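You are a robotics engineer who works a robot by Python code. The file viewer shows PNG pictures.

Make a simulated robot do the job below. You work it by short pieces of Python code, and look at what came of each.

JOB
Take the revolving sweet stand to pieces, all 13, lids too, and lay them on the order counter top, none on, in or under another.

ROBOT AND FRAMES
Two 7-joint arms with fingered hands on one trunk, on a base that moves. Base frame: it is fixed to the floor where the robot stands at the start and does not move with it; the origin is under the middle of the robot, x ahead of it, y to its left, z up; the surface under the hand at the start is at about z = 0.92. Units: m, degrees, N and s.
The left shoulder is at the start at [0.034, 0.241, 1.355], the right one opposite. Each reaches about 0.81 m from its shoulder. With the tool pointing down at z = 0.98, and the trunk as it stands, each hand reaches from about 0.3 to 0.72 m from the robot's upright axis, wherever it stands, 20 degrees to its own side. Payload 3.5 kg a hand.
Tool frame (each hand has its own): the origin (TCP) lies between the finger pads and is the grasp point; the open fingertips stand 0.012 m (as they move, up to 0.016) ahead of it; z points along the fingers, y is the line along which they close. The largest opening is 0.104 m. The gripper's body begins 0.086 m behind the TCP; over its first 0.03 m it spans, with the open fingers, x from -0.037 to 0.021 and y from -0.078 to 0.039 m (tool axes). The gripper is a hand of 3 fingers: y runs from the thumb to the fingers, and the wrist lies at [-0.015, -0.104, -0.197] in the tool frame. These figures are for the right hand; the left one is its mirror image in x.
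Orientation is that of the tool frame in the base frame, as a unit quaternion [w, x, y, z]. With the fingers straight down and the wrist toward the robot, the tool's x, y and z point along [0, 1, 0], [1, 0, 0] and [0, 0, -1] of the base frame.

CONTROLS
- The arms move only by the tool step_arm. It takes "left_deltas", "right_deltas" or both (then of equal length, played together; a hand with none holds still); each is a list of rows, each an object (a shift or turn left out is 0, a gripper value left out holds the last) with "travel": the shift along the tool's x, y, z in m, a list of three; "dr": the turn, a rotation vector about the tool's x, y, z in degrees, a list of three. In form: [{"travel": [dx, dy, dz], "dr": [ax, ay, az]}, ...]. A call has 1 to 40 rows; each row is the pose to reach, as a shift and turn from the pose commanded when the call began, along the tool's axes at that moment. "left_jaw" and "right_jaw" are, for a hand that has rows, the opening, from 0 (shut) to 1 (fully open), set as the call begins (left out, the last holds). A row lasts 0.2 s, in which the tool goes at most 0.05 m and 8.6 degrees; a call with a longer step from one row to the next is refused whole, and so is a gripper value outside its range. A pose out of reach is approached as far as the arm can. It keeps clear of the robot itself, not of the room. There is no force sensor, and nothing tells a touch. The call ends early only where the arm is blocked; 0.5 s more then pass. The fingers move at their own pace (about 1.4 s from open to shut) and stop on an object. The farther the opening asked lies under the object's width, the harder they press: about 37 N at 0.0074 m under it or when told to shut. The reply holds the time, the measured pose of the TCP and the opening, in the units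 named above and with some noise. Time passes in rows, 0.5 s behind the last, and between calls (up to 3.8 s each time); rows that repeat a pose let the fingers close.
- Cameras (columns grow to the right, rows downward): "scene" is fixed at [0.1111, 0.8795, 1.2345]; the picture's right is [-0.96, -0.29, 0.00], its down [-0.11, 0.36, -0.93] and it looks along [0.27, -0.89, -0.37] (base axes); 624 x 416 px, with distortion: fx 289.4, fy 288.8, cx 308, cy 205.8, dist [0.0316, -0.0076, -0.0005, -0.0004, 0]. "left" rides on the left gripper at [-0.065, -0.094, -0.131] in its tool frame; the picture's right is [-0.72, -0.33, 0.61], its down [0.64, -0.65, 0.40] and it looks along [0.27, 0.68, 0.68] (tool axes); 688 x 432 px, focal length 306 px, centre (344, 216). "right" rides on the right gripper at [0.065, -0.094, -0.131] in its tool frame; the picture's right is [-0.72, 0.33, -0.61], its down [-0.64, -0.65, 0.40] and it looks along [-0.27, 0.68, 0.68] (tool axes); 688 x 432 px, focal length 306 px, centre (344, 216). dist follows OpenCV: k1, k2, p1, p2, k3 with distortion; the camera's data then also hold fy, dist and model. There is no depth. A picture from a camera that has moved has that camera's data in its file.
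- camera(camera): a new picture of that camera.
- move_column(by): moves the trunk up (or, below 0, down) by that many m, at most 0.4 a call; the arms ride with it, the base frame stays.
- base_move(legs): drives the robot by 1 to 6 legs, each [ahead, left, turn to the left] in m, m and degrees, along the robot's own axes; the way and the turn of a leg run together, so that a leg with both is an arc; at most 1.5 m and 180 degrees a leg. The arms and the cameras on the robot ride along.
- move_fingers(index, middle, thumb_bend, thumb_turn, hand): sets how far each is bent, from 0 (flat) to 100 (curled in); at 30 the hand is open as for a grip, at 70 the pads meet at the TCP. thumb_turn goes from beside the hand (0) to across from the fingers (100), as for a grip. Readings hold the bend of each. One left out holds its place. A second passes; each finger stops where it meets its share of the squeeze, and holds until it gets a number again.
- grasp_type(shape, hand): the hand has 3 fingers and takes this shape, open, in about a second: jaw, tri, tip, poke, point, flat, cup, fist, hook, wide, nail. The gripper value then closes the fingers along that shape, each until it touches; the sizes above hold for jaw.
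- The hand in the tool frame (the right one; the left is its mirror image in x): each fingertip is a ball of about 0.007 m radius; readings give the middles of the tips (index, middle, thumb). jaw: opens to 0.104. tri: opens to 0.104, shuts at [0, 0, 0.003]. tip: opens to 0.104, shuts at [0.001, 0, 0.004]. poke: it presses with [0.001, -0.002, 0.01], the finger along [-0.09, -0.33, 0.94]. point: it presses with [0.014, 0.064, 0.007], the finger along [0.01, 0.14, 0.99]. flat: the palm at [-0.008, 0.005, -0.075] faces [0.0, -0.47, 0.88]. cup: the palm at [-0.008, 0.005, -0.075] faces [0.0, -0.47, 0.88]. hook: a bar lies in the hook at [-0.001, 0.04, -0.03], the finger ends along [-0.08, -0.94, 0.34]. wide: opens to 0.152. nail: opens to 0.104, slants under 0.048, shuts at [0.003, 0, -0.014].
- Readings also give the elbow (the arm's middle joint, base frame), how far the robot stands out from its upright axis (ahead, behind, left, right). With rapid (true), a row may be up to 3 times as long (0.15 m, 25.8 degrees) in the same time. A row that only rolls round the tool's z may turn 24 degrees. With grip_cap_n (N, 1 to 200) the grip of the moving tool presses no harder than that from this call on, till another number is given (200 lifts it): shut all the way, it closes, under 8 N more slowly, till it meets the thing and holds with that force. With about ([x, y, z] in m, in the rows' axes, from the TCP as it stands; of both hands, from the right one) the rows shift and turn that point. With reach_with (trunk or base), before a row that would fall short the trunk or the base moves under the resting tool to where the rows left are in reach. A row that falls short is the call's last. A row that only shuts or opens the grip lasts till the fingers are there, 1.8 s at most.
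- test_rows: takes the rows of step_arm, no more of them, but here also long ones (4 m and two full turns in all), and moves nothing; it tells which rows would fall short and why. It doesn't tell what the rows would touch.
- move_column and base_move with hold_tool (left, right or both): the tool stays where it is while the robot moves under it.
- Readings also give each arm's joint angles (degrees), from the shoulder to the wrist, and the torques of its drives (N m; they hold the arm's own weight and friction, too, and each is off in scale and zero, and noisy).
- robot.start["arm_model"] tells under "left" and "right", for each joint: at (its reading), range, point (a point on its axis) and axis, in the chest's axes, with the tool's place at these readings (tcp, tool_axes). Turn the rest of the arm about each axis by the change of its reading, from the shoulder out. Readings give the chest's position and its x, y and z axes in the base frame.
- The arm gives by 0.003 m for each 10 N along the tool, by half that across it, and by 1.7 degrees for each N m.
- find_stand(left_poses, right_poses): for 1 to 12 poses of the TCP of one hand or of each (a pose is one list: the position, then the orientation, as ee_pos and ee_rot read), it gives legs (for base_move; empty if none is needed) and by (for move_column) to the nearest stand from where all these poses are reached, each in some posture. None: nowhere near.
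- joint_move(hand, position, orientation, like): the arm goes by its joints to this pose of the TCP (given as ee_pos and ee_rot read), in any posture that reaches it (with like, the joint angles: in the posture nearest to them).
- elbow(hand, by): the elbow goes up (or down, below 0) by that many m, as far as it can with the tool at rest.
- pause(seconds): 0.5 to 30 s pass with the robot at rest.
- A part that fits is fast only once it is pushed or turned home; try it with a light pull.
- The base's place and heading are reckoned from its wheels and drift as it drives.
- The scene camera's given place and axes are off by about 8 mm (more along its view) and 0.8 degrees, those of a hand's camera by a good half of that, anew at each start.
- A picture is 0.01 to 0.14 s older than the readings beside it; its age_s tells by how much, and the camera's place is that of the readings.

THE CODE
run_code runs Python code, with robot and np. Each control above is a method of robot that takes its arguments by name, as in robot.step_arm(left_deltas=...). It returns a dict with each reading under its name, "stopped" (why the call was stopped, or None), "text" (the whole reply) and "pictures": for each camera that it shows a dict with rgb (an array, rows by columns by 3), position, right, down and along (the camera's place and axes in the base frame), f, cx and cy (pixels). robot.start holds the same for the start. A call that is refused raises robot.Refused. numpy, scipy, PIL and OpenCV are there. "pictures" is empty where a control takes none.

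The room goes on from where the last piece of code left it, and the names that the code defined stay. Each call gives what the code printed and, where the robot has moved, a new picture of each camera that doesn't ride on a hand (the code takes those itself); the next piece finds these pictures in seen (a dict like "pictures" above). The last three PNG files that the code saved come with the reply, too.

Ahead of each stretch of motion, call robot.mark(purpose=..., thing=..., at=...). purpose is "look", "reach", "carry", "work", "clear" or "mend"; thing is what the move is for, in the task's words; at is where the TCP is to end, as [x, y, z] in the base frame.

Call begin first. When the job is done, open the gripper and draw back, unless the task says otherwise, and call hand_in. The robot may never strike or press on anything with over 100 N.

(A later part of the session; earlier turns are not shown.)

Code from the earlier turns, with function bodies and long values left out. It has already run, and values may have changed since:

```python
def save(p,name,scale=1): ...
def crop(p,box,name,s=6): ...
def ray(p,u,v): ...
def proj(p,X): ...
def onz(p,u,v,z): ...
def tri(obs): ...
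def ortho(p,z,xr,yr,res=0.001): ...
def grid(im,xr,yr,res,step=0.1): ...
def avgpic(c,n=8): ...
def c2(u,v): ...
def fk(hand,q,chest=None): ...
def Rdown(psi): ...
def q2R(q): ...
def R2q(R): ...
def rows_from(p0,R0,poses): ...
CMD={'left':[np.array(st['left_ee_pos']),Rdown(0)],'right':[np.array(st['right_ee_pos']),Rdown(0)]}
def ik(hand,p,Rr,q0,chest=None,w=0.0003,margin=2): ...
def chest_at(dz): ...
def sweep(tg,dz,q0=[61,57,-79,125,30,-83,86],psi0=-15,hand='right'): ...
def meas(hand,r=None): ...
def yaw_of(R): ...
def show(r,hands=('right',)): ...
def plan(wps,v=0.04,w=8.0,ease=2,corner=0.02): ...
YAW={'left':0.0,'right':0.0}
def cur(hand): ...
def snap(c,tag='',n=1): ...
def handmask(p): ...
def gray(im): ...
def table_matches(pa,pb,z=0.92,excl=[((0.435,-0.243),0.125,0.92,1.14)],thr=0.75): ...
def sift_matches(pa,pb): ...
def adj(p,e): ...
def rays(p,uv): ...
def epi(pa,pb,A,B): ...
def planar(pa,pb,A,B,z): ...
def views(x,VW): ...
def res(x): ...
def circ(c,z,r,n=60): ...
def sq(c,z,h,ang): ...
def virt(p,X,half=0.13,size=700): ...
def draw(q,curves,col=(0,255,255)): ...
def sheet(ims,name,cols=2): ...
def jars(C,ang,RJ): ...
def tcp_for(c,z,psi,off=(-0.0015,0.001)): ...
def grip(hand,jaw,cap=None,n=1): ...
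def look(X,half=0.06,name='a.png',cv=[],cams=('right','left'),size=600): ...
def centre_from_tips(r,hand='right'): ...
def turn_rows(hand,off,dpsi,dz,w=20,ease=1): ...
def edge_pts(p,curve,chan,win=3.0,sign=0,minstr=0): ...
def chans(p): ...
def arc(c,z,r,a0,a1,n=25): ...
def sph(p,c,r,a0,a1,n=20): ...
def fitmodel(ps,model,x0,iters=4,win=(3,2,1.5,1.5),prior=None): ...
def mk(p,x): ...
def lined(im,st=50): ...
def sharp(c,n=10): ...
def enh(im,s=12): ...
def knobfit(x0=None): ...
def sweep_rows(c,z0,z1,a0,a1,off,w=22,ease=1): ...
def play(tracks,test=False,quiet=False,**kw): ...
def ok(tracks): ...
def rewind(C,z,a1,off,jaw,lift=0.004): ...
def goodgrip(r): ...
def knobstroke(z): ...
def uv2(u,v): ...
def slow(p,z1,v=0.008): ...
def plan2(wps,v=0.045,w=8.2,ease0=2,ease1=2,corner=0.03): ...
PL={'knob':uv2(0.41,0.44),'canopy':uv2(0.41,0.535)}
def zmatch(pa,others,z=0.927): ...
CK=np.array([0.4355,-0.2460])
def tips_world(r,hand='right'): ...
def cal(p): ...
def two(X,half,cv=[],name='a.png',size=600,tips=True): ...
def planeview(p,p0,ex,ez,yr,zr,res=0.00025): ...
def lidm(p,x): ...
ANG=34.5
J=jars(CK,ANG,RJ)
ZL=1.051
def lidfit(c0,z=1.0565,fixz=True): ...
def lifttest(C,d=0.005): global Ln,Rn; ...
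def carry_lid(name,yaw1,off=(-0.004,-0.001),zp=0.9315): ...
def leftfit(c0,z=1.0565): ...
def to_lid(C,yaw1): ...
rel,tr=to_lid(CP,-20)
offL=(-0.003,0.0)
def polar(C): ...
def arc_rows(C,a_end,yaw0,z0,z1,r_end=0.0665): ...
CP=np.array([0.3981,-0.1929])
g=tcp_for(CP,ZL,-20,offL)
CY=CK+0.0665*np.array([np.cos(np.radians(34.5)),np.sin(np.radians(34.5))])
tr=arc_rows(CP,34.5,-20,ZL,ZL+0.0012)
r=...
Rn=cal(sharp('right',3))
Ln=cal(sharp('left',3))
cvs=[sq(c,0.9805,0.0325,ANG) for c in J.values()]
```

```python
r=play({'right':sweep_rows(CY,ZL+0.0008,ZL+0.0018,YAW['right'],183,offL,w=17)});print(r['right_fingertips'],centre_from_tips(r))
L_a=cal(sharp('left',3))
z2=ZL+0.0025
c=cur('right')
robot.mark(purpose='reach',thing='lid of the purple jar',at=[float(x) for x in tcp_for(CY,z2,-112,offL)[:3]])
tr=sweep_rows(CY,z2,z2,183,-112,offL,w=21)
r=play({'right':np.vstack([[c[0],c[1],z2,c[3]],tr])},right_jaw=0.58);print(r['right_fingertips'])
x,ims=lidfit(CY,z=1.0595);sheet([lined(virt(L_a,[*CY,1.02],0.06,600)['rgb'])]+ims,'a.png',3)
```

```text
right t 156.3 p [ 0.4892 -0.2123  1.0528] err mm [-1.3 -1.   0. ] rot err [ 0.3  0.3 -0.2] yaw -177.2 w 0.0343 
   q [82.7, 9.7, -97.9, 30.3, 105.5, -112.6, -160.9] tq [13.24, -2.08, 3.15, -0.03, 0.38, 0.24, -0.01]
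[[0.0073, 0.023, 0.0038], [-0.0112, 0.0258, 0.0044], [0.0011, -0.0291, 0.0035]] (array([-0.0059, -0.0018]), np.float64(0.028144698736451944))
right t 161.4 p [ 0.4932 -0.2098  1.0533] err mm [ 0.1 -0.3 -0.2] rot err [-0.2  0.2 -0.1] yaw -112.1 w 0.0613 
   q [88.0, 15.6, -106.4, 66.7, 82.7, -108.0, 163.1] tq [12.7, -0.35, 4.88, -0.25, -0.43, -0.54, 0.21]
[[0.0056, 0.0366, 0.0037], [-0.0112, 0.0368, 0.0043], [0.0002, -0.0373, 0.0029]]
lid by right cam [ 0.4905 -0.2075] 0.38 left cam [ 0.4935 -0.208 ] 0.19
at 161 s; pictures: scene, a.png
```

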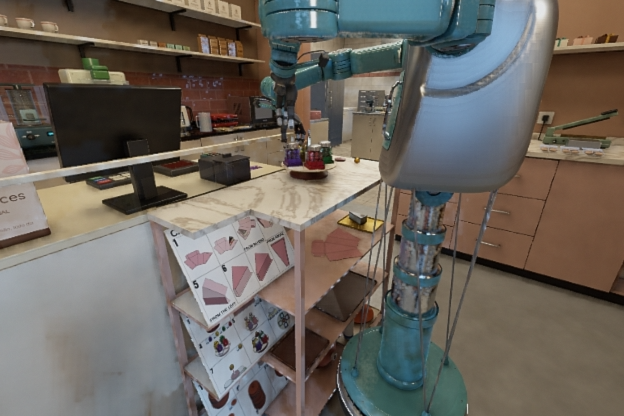

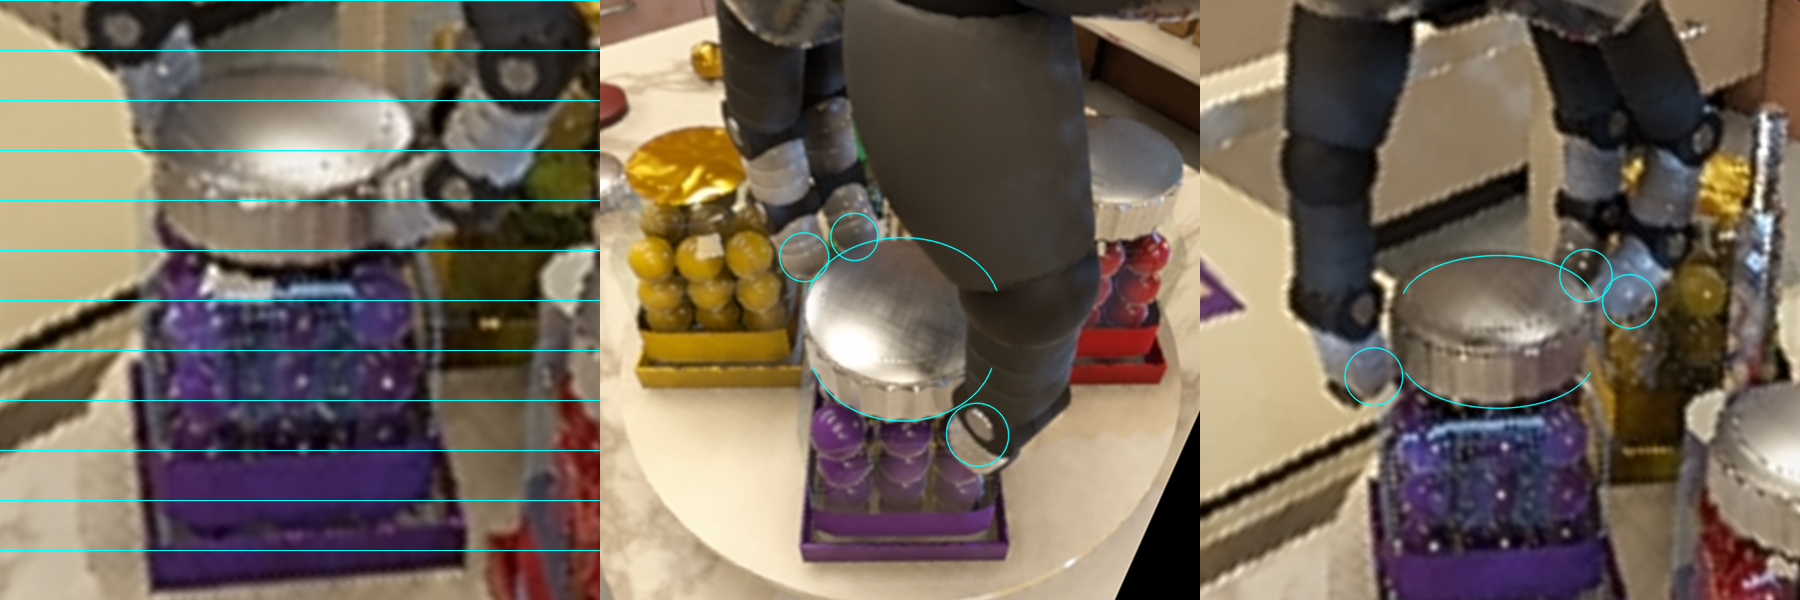

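```python
def second_stroke(name,C):
    global Ln,Rn
    robot.mark(purpose='work',thing='lid of the %s jar'%name,at=[float(x) for x in tcp_for(C,z2+0.009,183,offL)[:3]])
    r=grip('right',0.0,20,n=1);print(centre_from_tips(r))
    L_a=cal(sharp('left',3))
    if not goodgrip(r): print('bad grip');return
    tr=sweep_rows(C,z2,z2+0.0036,-112,183,offL,w=17);e=tr[-1]
    r=play({'right':np.vstack([tr,e+[0,0,0.002,0],e+[0,0,0.0055,0]])});print(r['right_fingertips'],centre_from_tips(r))
    Rn=cal(sharp('right',3));Ln=cal(sharp('left',3))
    sheet([virt(Rn,[*C,1.03],0.07,600)['rgb'],lined(virt(L_a,[*C,1.02],0.06,600)['rgb']),lined(virt(Ln,[*C,1.02],0.06,600)['rgb'])],'a.png',3)
second_stroke('purple',np.array([0.4908,-0.2081]))
```

```text
right t 162.7 p [ 0.4932 -0.2101  1.0532] err mm [ 0.1 -0.6 -0.3] rot err [ 0.1 -0.1  0.1] yaw -111.9 w 0.042 
   q [88.0, 15.9, -106.3, 67.0, 82.6, -108.0, 163.2] tq [12.98, -1.47, 4.83, -0.21, -0.44, -0.43, 0.17]
   tips [[0.006, 0.0263, 0.0041], [-0.0109, 0.028, 0.0047], [0.0006, -0.0313, 0.0032]] [56.0, 54.0, 53.0, 100.0]
(array([-0.0054, -0.0017]), np.float64(0.03020309428608205))
right t 167.6 p [ 0.4907 -0.2108  1.0635] err mm [-0.3  0.3  0.9] rot err [0.1 0.1 0.2] yaw -176.8 w 0.0384 
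   q [86.3, 9.9, -107.2, 32.6, 114.4, -110.7, -160.6] tq [14.04, -0.71, 2.87, -0.52, 0.03, -0.75, 0.13]
[[0.0071, 0.0248, 0.0042], [-0.0111, 0.0275, 0.0034], [0.0, -0.0303, 0.0034]] (array([-0.0061, -0.0015]), np.float64(0.02943347416752744))
at 168 s; pictures: scene, a.png
```

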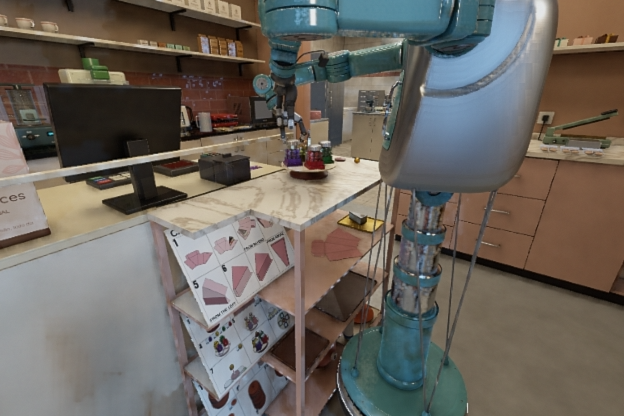

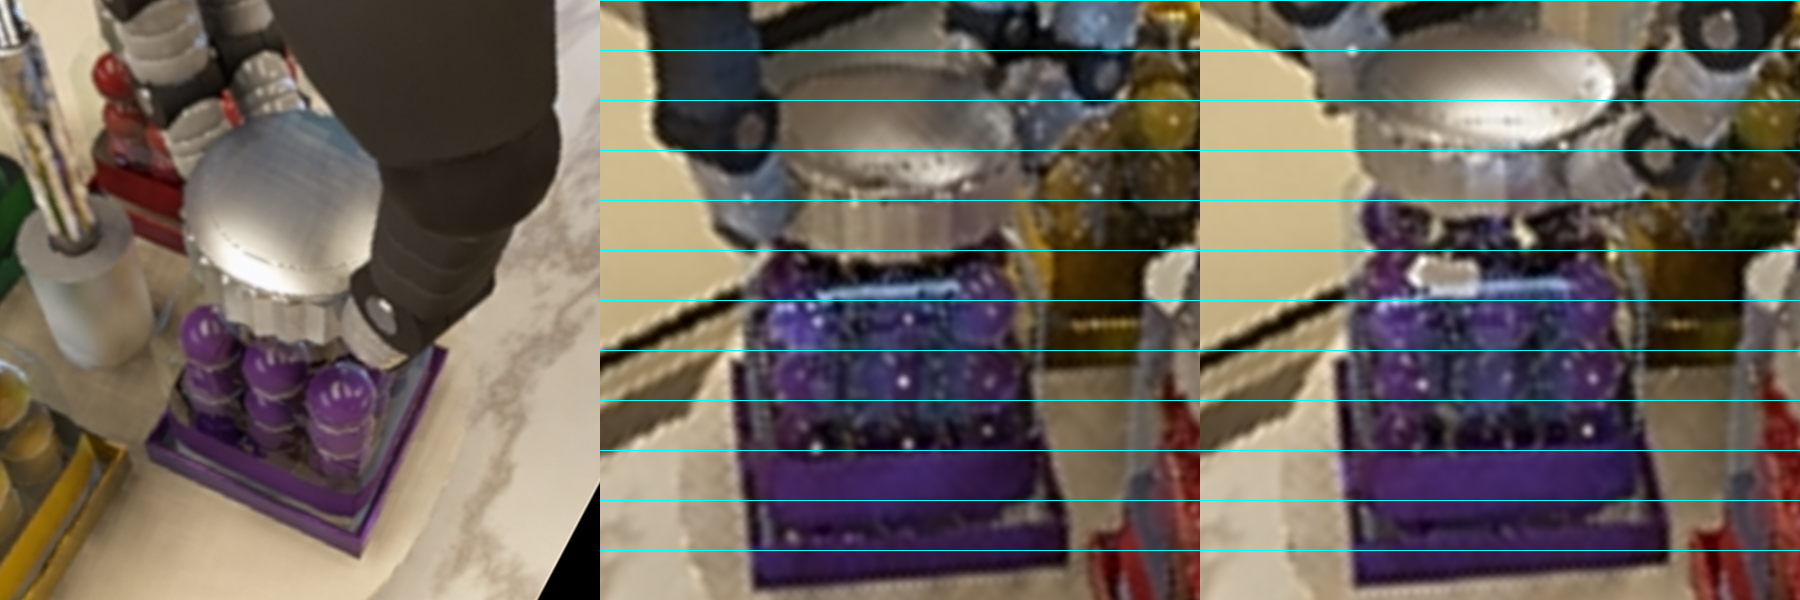

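```python
def lid_down_and_next(name,key,nxt):
    global CP
    tr=carry_lid(key,70)
    robot.mark(purpose='carry',thing='lid of the %s jar'%name,at=[float(x) for x in tr[-1][:3]])
    if not ok({'right':tr}): return
    r=play({'right':tr});print(r['right_fingertips'])
    if r['stopped'] or r['right_width']<0.03: return
    CP=leftfit(J['pur'])
    rel,tr=to_lid(CP,-20)
    if not ok({'right':np.vstack([rel,tr])}): return
    robot.mark(purpose='clear',thing='lid of the %s jar'%name,at=[float(x) for x in rel[-1][:3]])
    r=play({'right':rel},right_jaw=0.58)
    Rn=cal(sharp('right',3));im1=virt(Rn,[*PL[key],0.93],0.08,600)['rgb']
    robot.mark(purpose='reach',thing='lid of the %s jar'%nxt,at=[*map(float,tr[-1][:2]),ZL])
    r=play({'right':tr})
    x,ims=lidfit(CP);sheet([im1]+ims,'a.png',3);return x
xl=lid_down_and_next('purple','lid_pur','red')
```

```text
20 rows: every row is in reach
right t 172.0 p [ 0.3365 -0.4661  0.9321] err mm [-1.  -1.7  0.6] rot err [-0.1 -0.1 -0. ] yaw 70.0 w 0.0384 
   q [71.7, 77.7, -113.9, 76.6, 148.6, -47.2, -109.6] tq [5.56, 2.64, 3.98, 0.22, 0.33, -0.1, 0.21]
[[0.0055, 0.0249, 0.0044], [-0.0111, 0.0261, 0.0038], [-0.0011, -0.0298, 0.0029]]
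left fit [ 0.3995 -0.1928] 0.29 r 0.0642 ang 124.1
16 rows: every row is in reach
right t 174.1 p [ 0.3354 -0.464   0.9656] err mm [-2.1  0.4  0.6] rot err [-0.2 -0.2  0. ] yaw 69.0 w 0.0613 
   q [76.4, 82.8, -112.5, 82.9, 141.4, -48.7, -101.7] tq [5.67, 1.9, 4.88, 0.23, 0.53, -0.27, 0.21]
right t 177.0 p [ 0.4009 -0.1923  1.0901] err mm [ 0.4 -2.3  2.1] rot err [-0.1 -0.1  0.2] yaw -19.8 w 0.0613 
   q [80.6, 47.9, -94.4, 133.3, 39.9, -96.4, 105.3] tq [8.07, -0.87, 5.02, 0.83, -0.85, 0.08, 0.19]
lid by right cam [ 0.3974 -0.1921] 0.3 left cam [ 0.3997 -0.193 ] 0.29
at 177 s; pictures: scene, a.png
```

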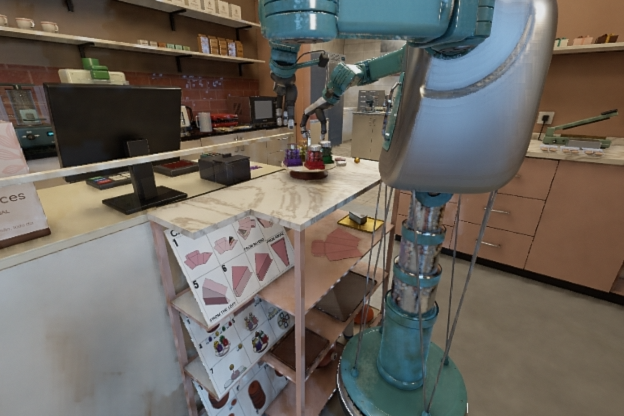

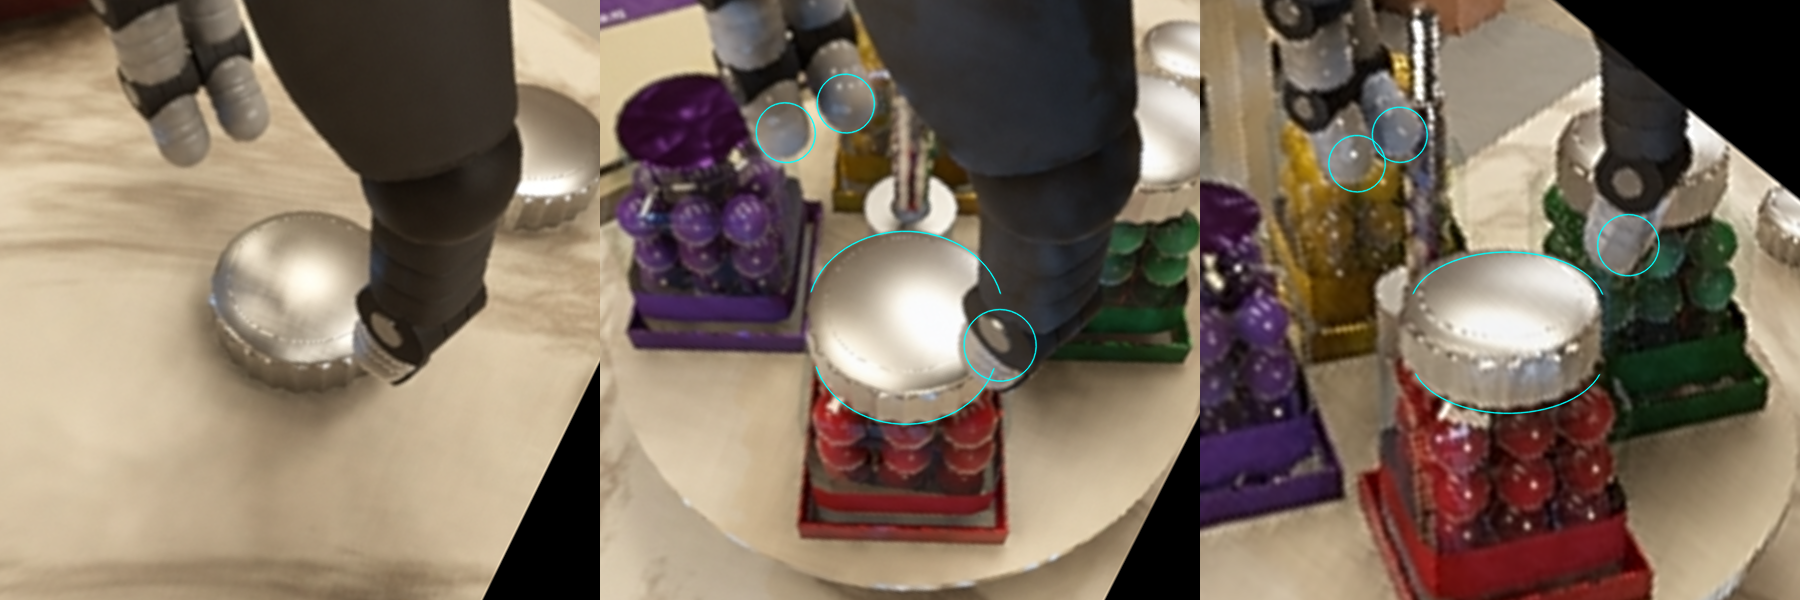

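```python
def first_stroke(name,C):
    g=tcp_for(C,ZL,-20,offL)
    r=play({'right':plan2([cur('right'),g],v=0.02,ease0=1,ease1=1,corner=0)})
    robot.mark(purpose='work',thing='lid of the %s jar'%name,at=[float(x) for x in tcp_for(CY,ZL+0.002,183,offL)[:3]])
    r=grip('right',0.0,22,n=2);print(centre_from_tips(r))
    if not goodgrip(r): print('bad grip');return
    tr=arc_rows(C,34.5,-20,ZL,ZL+0.001)
    t2=plan2([[0,0,0,tr[-1][3]],[0,0,0,183]],w=17,ease0=0,ease1=1,corner=0)[:,3]
    tr=np.vstack([tr,[tcp_for(CY,ZL+0.001+0.001*(a-t2[0])/(183-t2[0]),a,offL) for a in t2]])
    if not ok({'right':tr}): return
    r=play({'right':tr});print(r['right_fingertips'],centre_from_tips(r))
    L_a=cal(sharp('left',3));im=lined(virt(L_a,[*CY,1.02],0.06,600)['rgb'])
    if r['stopped'] or r['right_width']<0.03:
        sheet([im],'a.png',1);return
    c=cur('right')
    robot.mark(purpose='reach',thing='lid of the %s jar'%name,at=[float(x) for x in tcp_for(CY,z2,-112,offL)[:3]])
    tr=sweep_rows(CY,z2,z2,183,-112,offL,w=21)
    r=play({'right':np.vstack([[c[0],c[1],z2,c[3]],tr])},right_jaw=0.58);print(r['right_fingertips'])
    x,ims=lidfit(CY,z=1.0595);sheet([im]+ims,'a.png',3)
first_stroke('red',np.array([0.3982,-0.1925]))
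```

```text
right t 178.0 p [ 0.3997 -0.19    1.0519] err mm [ 0.5 -0.3  0.9] rot err [-0.2  0.   0.2] yaw -19.8 w 0.0613 
   q [75.6, 46.9, -97.3, 130.7, 33.3, -93.8, 106.7] tq [8.07, -0.24, 4.97, 2.03, -0.89, -0.11, 0.21]
right t 179.5 p [ 0.3995 -0.1899  1.0517] err mm [ 0.3 -0.2  0.7] rot err [-0.2  0.   0.2] yaw -19.8 w 0.039 
   q [75.6, 46.9, -97.3, 130.7, 33.2, -93.8, 106.7] tq [8.47, -0.41, 5.37, 1.55, -0.96, -0.21, 0.17]
   tips [[0.0058, 0.0248, 0.0045], [-0.0106, 0.0255, 0.004], [0.0, -0.0292, 0.0024]] [56.0, 55.0, 55.0, 100.0]
(array([-0.0035, -0.0015]), np.float64(0.0279165583176352))
19 rows: every row is in reach
right t 183.8 p [ 0.4897 -0.2137  1.0536] err mm [-0.8 -2.4  0.6] rot err [ 0.2  0.2 -0.2] yaw -177.2 w 0.0366 
   q [84.1, 9.6, -103.0, 30.7, 110.2, -111.3, -161.2] tq [13.64, -1.24, 3.15, 0.18, 0.31, 0.7, 0.06]
[[0.0064, 0.0242, 0.0044], [-0.0106, 0.0255, 0.004], [0.0, -0.0292, 0.0024]] (array([-0.0041, -0.0016]), np.float64(0.027884522111301793))
right t 188.9 p [ 0.4929 -0.209   1.0533] err mm [-0.2  0.5 -0.2] rot err [ 0.   0.  -0.1] yaw -112.1 w 0.0611 
   q [87.8, 15.6, -107.0, 66.6, 83.1, -107.4, 163.3] tq [13.03, -0.67, 4.84, -0.04, -0.44, -0.73, 0.12]
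[[0.0059, 0.0372, 0.004], [-0.011, 0.0384, 0.0045], [0.0003, -0.0393, 0.0031]]
lid by right cam [ 0.492  -0.2088] 0.56 left cam [ 0.4938 -0.2085] 0.21
at 189 s; pictures: scene, a.png
```

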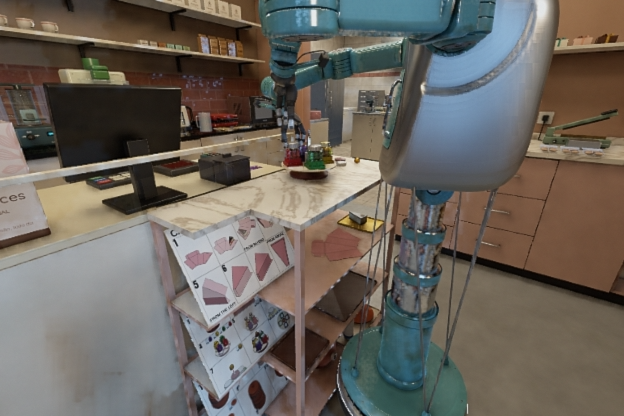

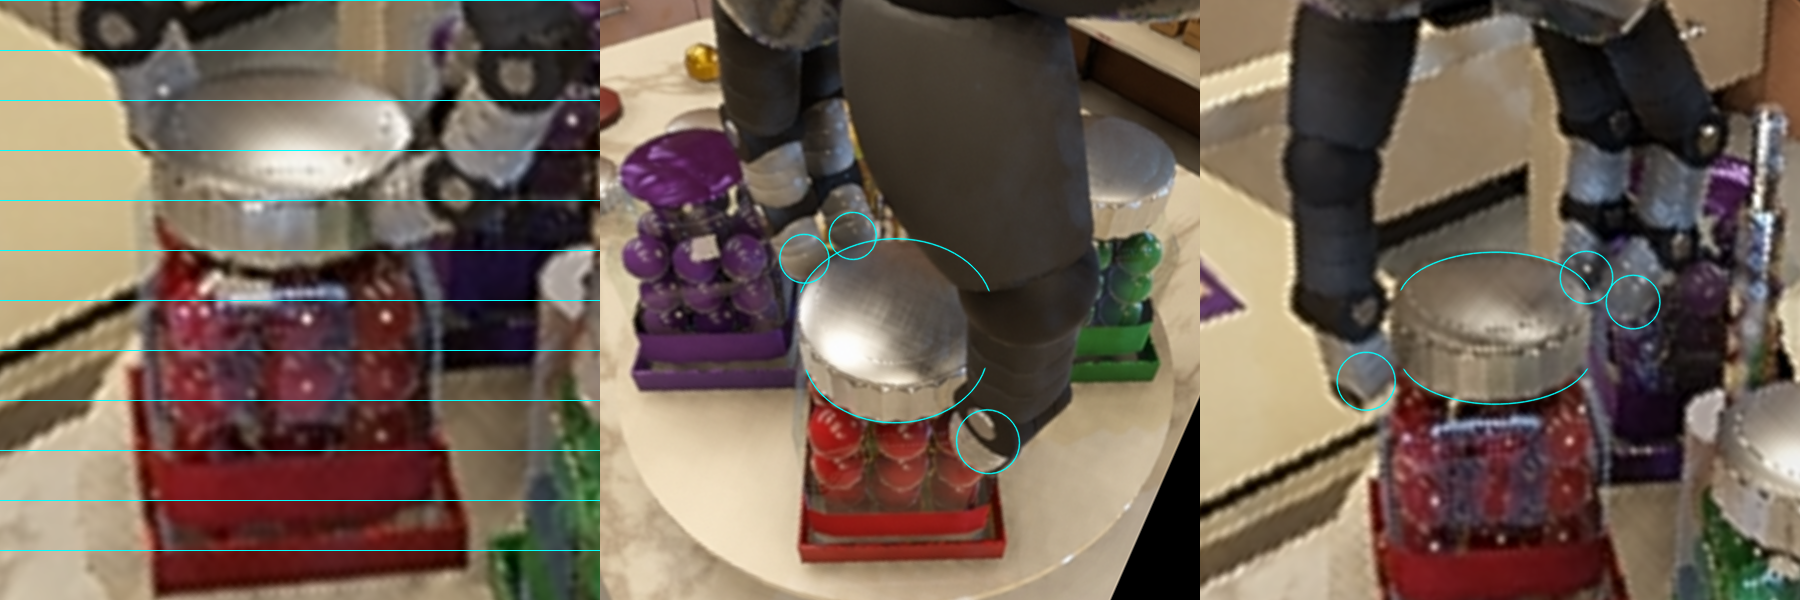

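```python
second_stroke('red',np.array([0.4912,-0.2084]))
```

```text
right t 190.2 p [ 0.4929 -0.2089  1.053 ] err mm [-0.2  0.6 -0.5] rot err [0.  0.  0.1] yaw -111.9 w 0.0417 
   q [87.8, 15.7, -107.0, 66.9, 82.9, -107.3, 163.2] tq [13.04, -1.22, 4.57, -0.52, -0.48, -0.54, 0.22]
   tips [[0.007, 0.0264, 0.004], [-0.0108, 0.0268, 0.0038], [0.0001, -0.0295, 0.0022]] [55.0, 55.0, 54.0, 100.0]
(array([-0.0025, -0.0008]), np.float64(0.028817685914095666))
right t 195.2 p [ 0.4907 -0.2127  1.0629] err mm [-0.7 -1.3  0.3] rot err [0.  0.  0.1] yaw -176.9 w 0.0399 
   q [85.2, 10.1, -104.0, 32.2, 111.4, -111.3, -160.4] tq [14.31, -0.31, 3.24, -0.5, 0.09, -0.52, 0.2]
[[0.007, 0.0264, 0.004], [-0.0106, 0.0271, 0.0042], [-0.001, -0.0302, 0.0034]] (array([-0.0029, -0.0011]), np.float64(0.029197108119243278))
at 195 s; pictures: scene, a.png
```

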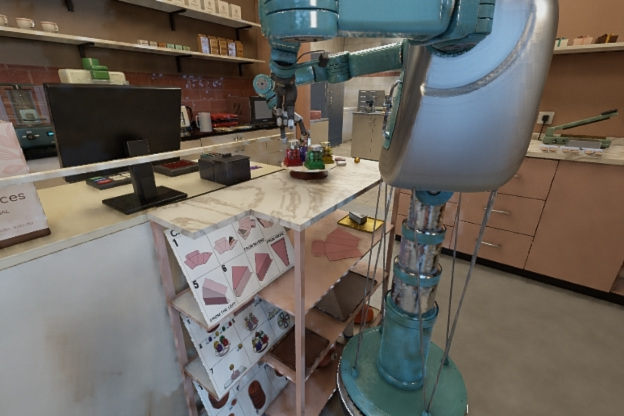

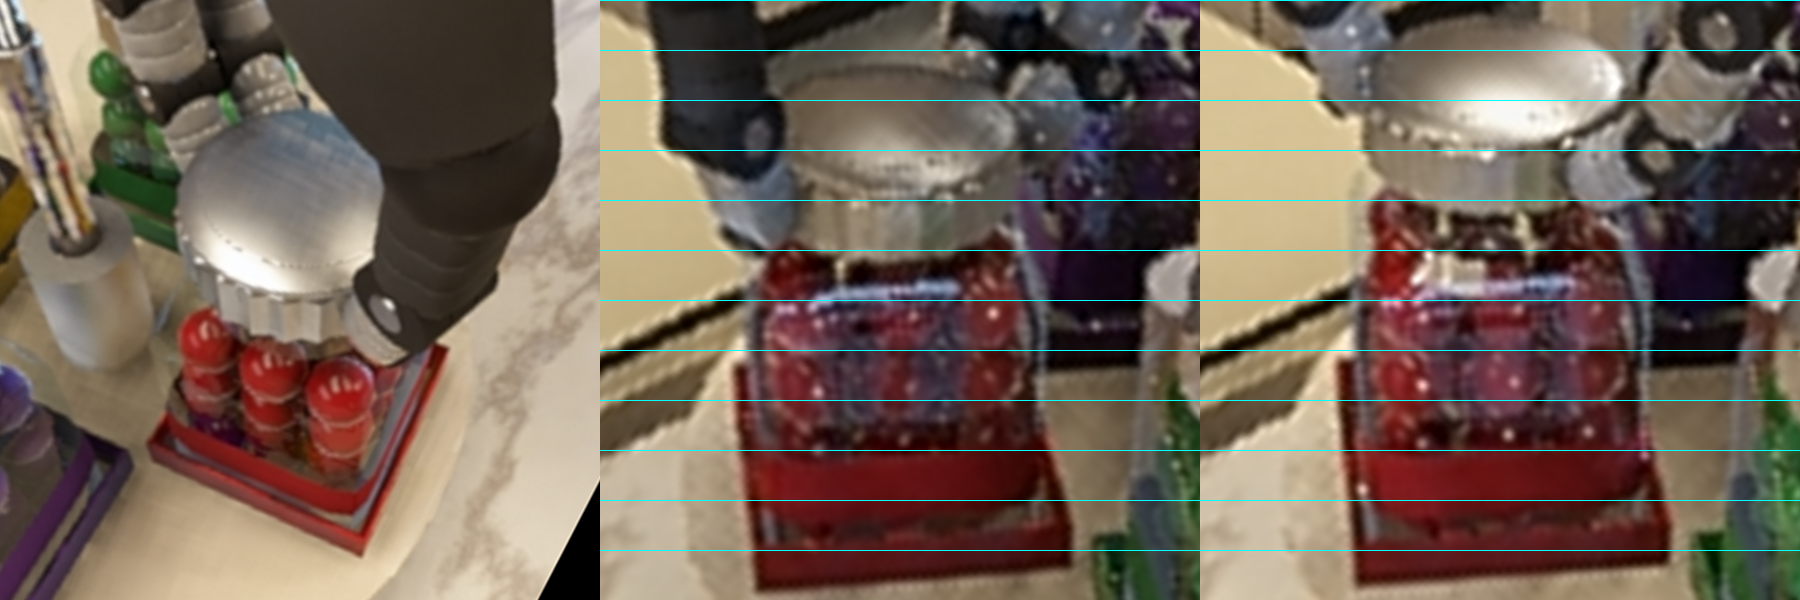

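```python
xl=lid_down_and_next('red','lid_red','green')
```

```text
20 rows: every row is in reach
right t 199.7 p [ 0.2585 -0.4351  0.9317] err mm [0.9 0.3 0.2] rot err [ 0.1  0.1 -0.1] yaw 69.9 w 0.0393 
   q [72.1, 90.0, -118.6, 96.6, 142.1, -37.4, -107.6] tq [2.6, 1.83, 3.69, 0.17, 0.26, 0.06, 0.09]
[[0.007, 0.0264, 0.004], [-0.0106, 0.0271, 0.0042], [0.0, -0.0299, 0.0027]]
left fit [ 0.3995 -0.1929] 0.2 r 0.0641 ang 124.2
16 rows: every row is in reach
right t 201.8 p [ 0.2552 -0.4357  0.9642] err mm [-2.4 -0.3 -0.8] rot err [ 0.   0.1 -0.1] yaw 68.9 w 0.0583 
   q [73.8, 95.8, -114.2, 102.2, 134.1, -40.7, -98.6] tq [1.95, 2.0, 4.17, 1.07, 0.47, -0.06, 0.14]
right t 204.7 p [ 0.3992 -0.1909  1.0877] err mm [-1.3 -0.8 -0.3] rot err [-0.1  0.1  0. ] yaw -20.0 w 0.059 
   q [73.5, 47.8, -87.6, 133.4, 37.3, -99.3, 102.0] tq [7.93, -0.31, 4.91, 1.14, -0.89, -0.1, 0.21]
lid by right cam [ 0.4004 -0.1904] 0.53 left cam [ 0.3996 -0.1929] 0.21
at 205 s; pictures: scene, a.png
```

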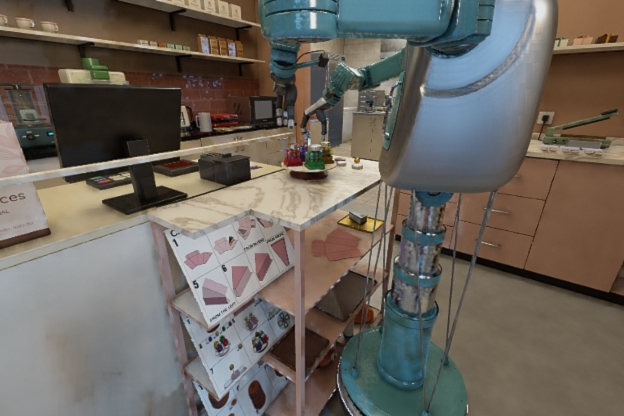

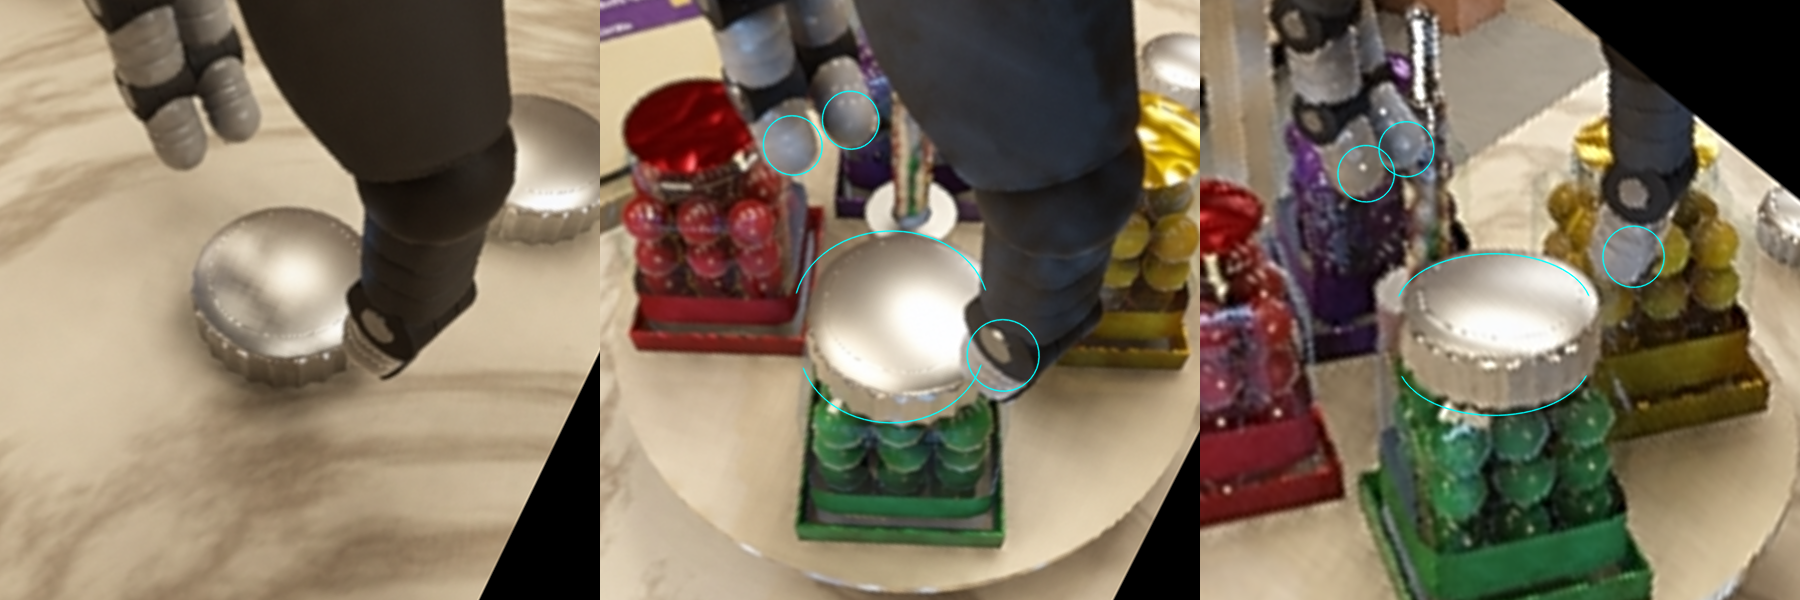

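```python
first_stroke('green',np.array([0.3984,-0.1923]))
```

```text
right t 205.7 p [ 0.4003 -0.1892  1.05  ] err mm [ 0.9  0.3 -1. ] rot err [-0.1  0.2  0. ] yaw -20.0 w 0.059 
   q [70.0, 47.0, -91.6, 130.2, 31.3, -95.6, 103.4] tq [8.09, -0.06, 5.05, 1.97, -0.91, 0.07, 0.21]
right t 207.2 p [ 0.4    -0.1892  1.0495] err mm [ 0.6  0.3 -1.5] rot err [-0.   0.3  0.2] yaw -19.8 w 0.0398 
   q [70.0, 47.0, -91.6, 130.3, 31.3, -95.5, 103.4] tq [8.53, 0.12, 5.41, 1.66, -1.0, -0.26, 0.13]
   tips [[0.0062, 0.026, 0.0039], [-0.0114, 0.027, 0.0036], [-0.0007, -0.028, 0.0025]] [56.0, 55.0, 55.0, 100.0]
(array([-0.0041, -0.0001]), np.float64(0.028085009790836807))
19 rows: every row is in reach
right t 211.4 p [ 0.4885 -0.2113  1.055 ] err mm [-2.  0.  2.] rot err [ 0.2  0.1 -0.4] yaw -177.4 w 0.0364 
   q [83.3, 10.8, -98.5, 32.7, 106.6, -112.2, -159.6] tq [13.09, -1.62, 2.77, -0.09, 0.23, 0.0, 0.04]
[[0.0078, 0.0226, 0.0039], [-0.0103, 0.0263, 0.004], [0.0016, -0.0285, 0.0024]] (array([-0.0066, -0.0016]), np.float64(0.028130596868435588))
right t 216.4 p [ 0.4935 -0.2083  1.0544] err mm [0.4 1.2 0.9] rot err [ 0.2  0.2 -0.1] yaw -112.1 w 0.0603 
   q [85.0, 16.4, -100.6, 66.6, 78.1, -111.3, 162.5] tq [13.04, -0.45, 4.63, 0.26, -0.43, -0.67, 0.11]
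[[0.0063, 0.037, 0.0034], [-0.0117, 0.0369, 0.0042], [0.0002, -0.0379, 0.0034]]
lid by right cam [ 0.4927 -0.2066] 0.23 left cam [ 0.4931 -0.2074] 0.2
at 216 s; pictures: scene, a.png
```

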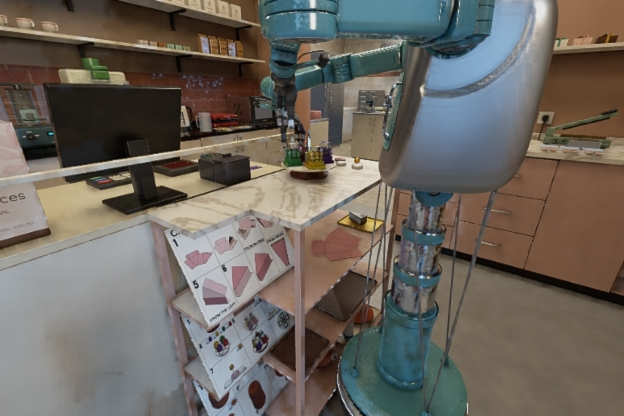

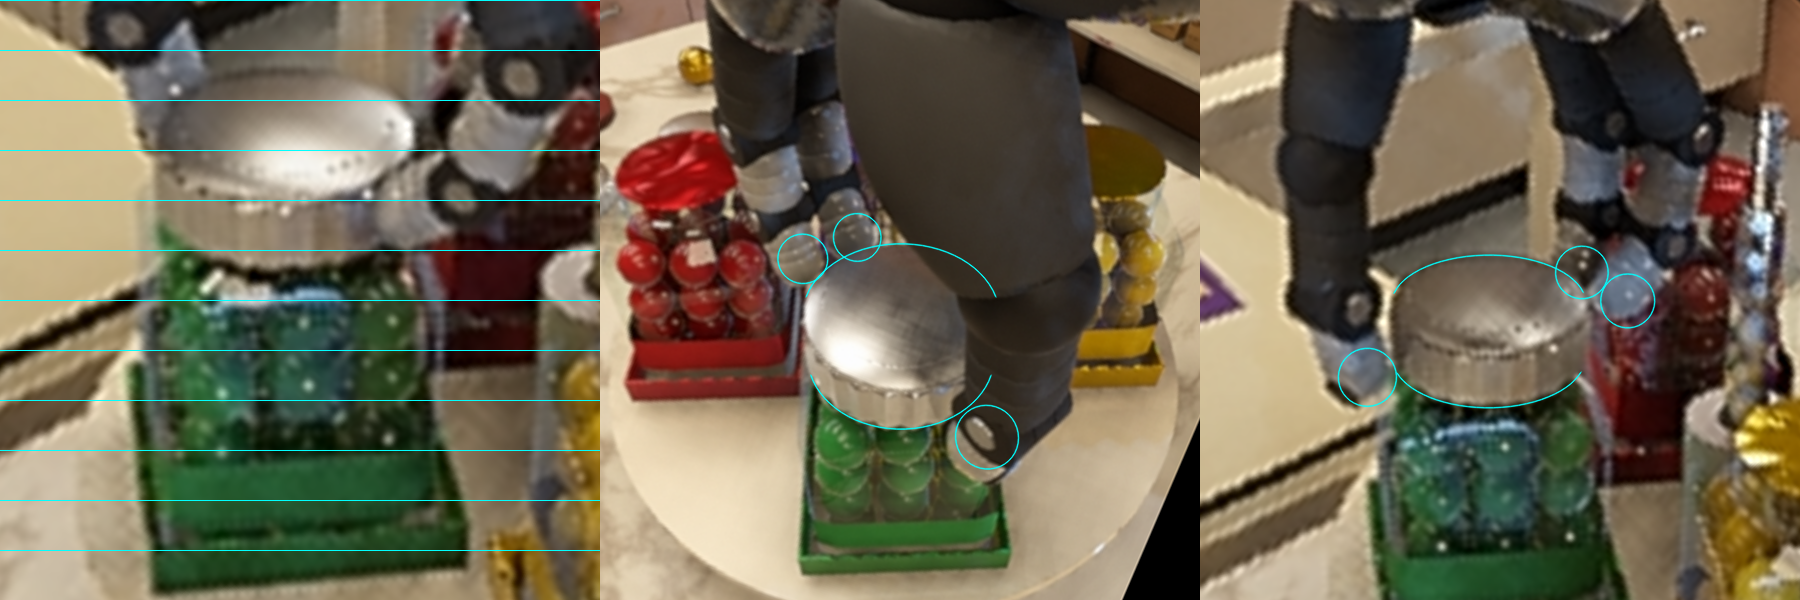

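```python
second_stroke('green',np.array([0.4912,-0.2080]))
```

```text
right t 217.7 p [ 0.4935 -0.2085  1.0541] err mm [0.4 1.  0.6] rot err [0.1 0.1 0.1] yaw -111.9 w 0.0421 
   q [85.0, 16.5, -100.6, 66.7, 77.9, -111.2, 162.2] tq [12.88, -1.34, 4.61, -0.21, -0.46, -0.62, 0.16]
   tips [[0.0062, 0.0261, 0.0041], [-0.011, 0.0292, 0.0036], [-0.0006, -0.0294, 0.0035]] [55.0, 53.0, 53.0, 100.0]
(array([-0.0075, -0.0004]), np.float64(0.02980525373854152))
right t 222.7 p [ 0.4914 -0.2117  1.0635] err mm [ 0.  -0.7  0.9] rot err [ 0.1  0.1 -0.1] yaw -177.1 w 0.0391 
   q [85.3, 9.4, -104.9, 30.8, 112.0, -111.5, -161.1] tq [14.51, -0.68, 3.24, -0.58, 0.23, -0.39, 0.2]
[[0.0068, 0.0253, 0.0034], [-0.0119, 0.0281, 0.0045], [-0.0006, -0.0294, 0.0035]] (array([-0.0067, -0.0007]), np.float64(0.029302852913764426))
at 223 s; pictures: scene, a.png
```

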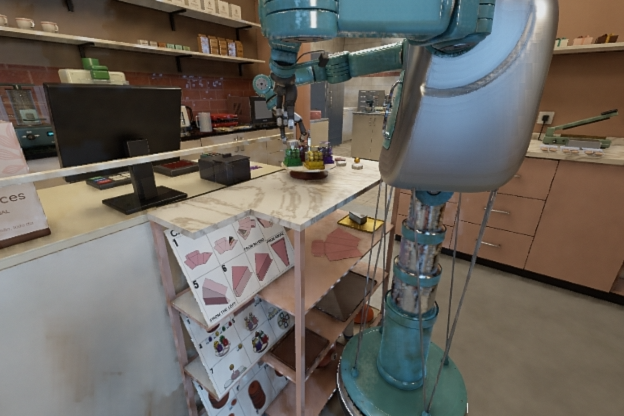

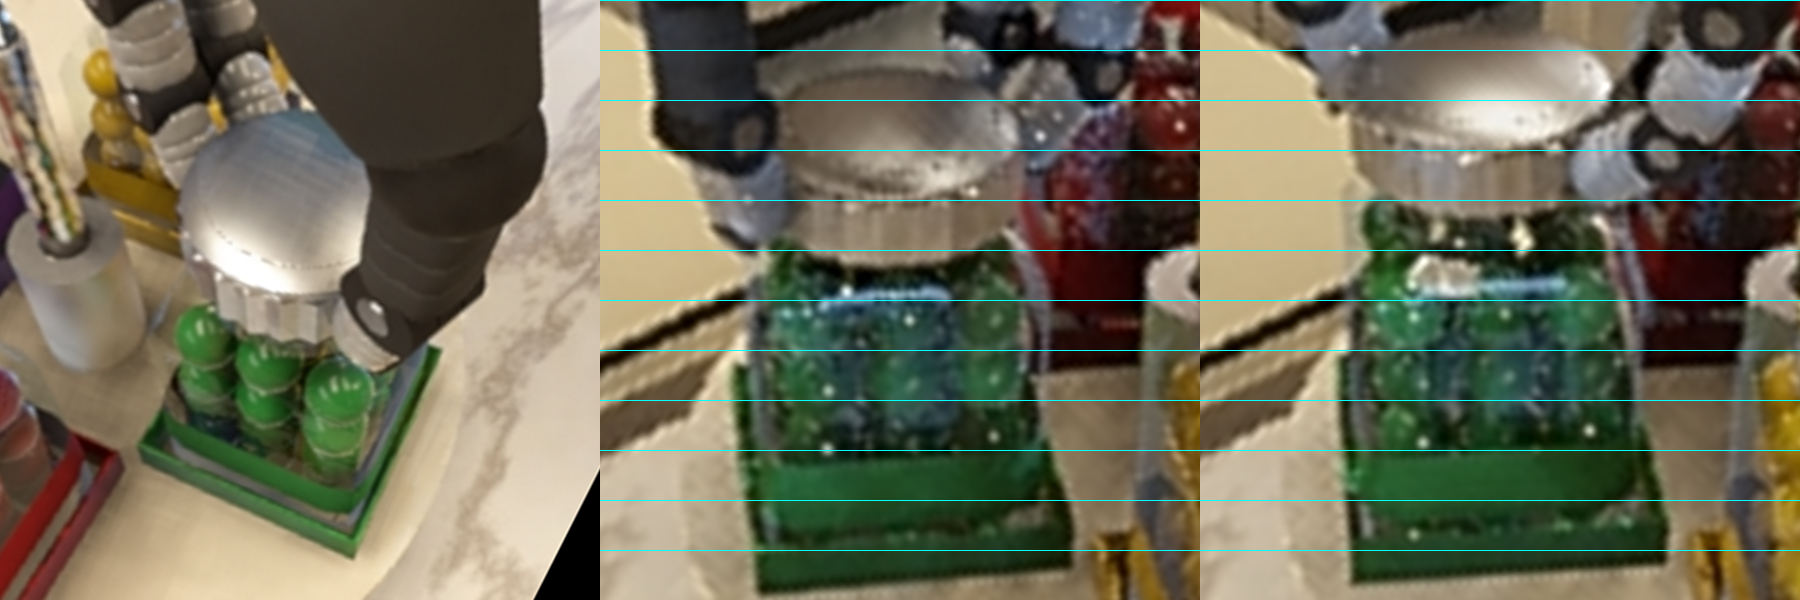

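```python
tr=carry_lid('lid_grn',75)
robot.mark(purpose='carry',thing='lid of the green jar',at=[float(x) for x in tr[-1][:3]])
if ok({'right':tr}):
    r=play({'right':tr});print(r['right_fingertips'])
Ln=cal(sharp('left',8));Rn=cal(sharp('right',4))
JN={'grn':34.5,'yel':124.5,'pur':214.5,'red':304.5}
J={n:CK+0.0662*np.array([np.cos(np.radians(a)),np.sin(np.radians(a))]) for n,a in JN.items()}
cv=[]
for n in ('grn','yel','pur'): cv+=[circ(J[n],1.054,0.0215),sq(J[n],1.034,0.027,ANG),sq(J[n],0.9805,0.0325,ANG)]
cv+=[circ(CK,1.012,0.014),circ(CK,0.9705,0.112)]
v=virt(Ln,[*CK,1.03],0.125,900)
sheet([v['rgb'],draw(v,cv)],'a.png');save(Rn,'b.png',2)
```

```text
20 rows: every row is in reach
right t 226.9 p [ 0.1776 -0.4069  0.9331] err mm [ 0.  -0.3  1.6] rot err [-0.2  0.1  0.1] yaw 75.1 w 0.0385 
   q [80.4, 100.6, -132.3, 109.8, 131.3, -34.0, -108.8] tq [0.81, 1.2, 3.71, 1.45, 0.25, -0.31, 0.18]
[[0.0068, 0.025, 0.0042], [-0.0119, 0.0281, 0.0045], [-0.0006, -0.03, 0.0033]]
at 227 s; pictures: scene, a.png, b.png
```

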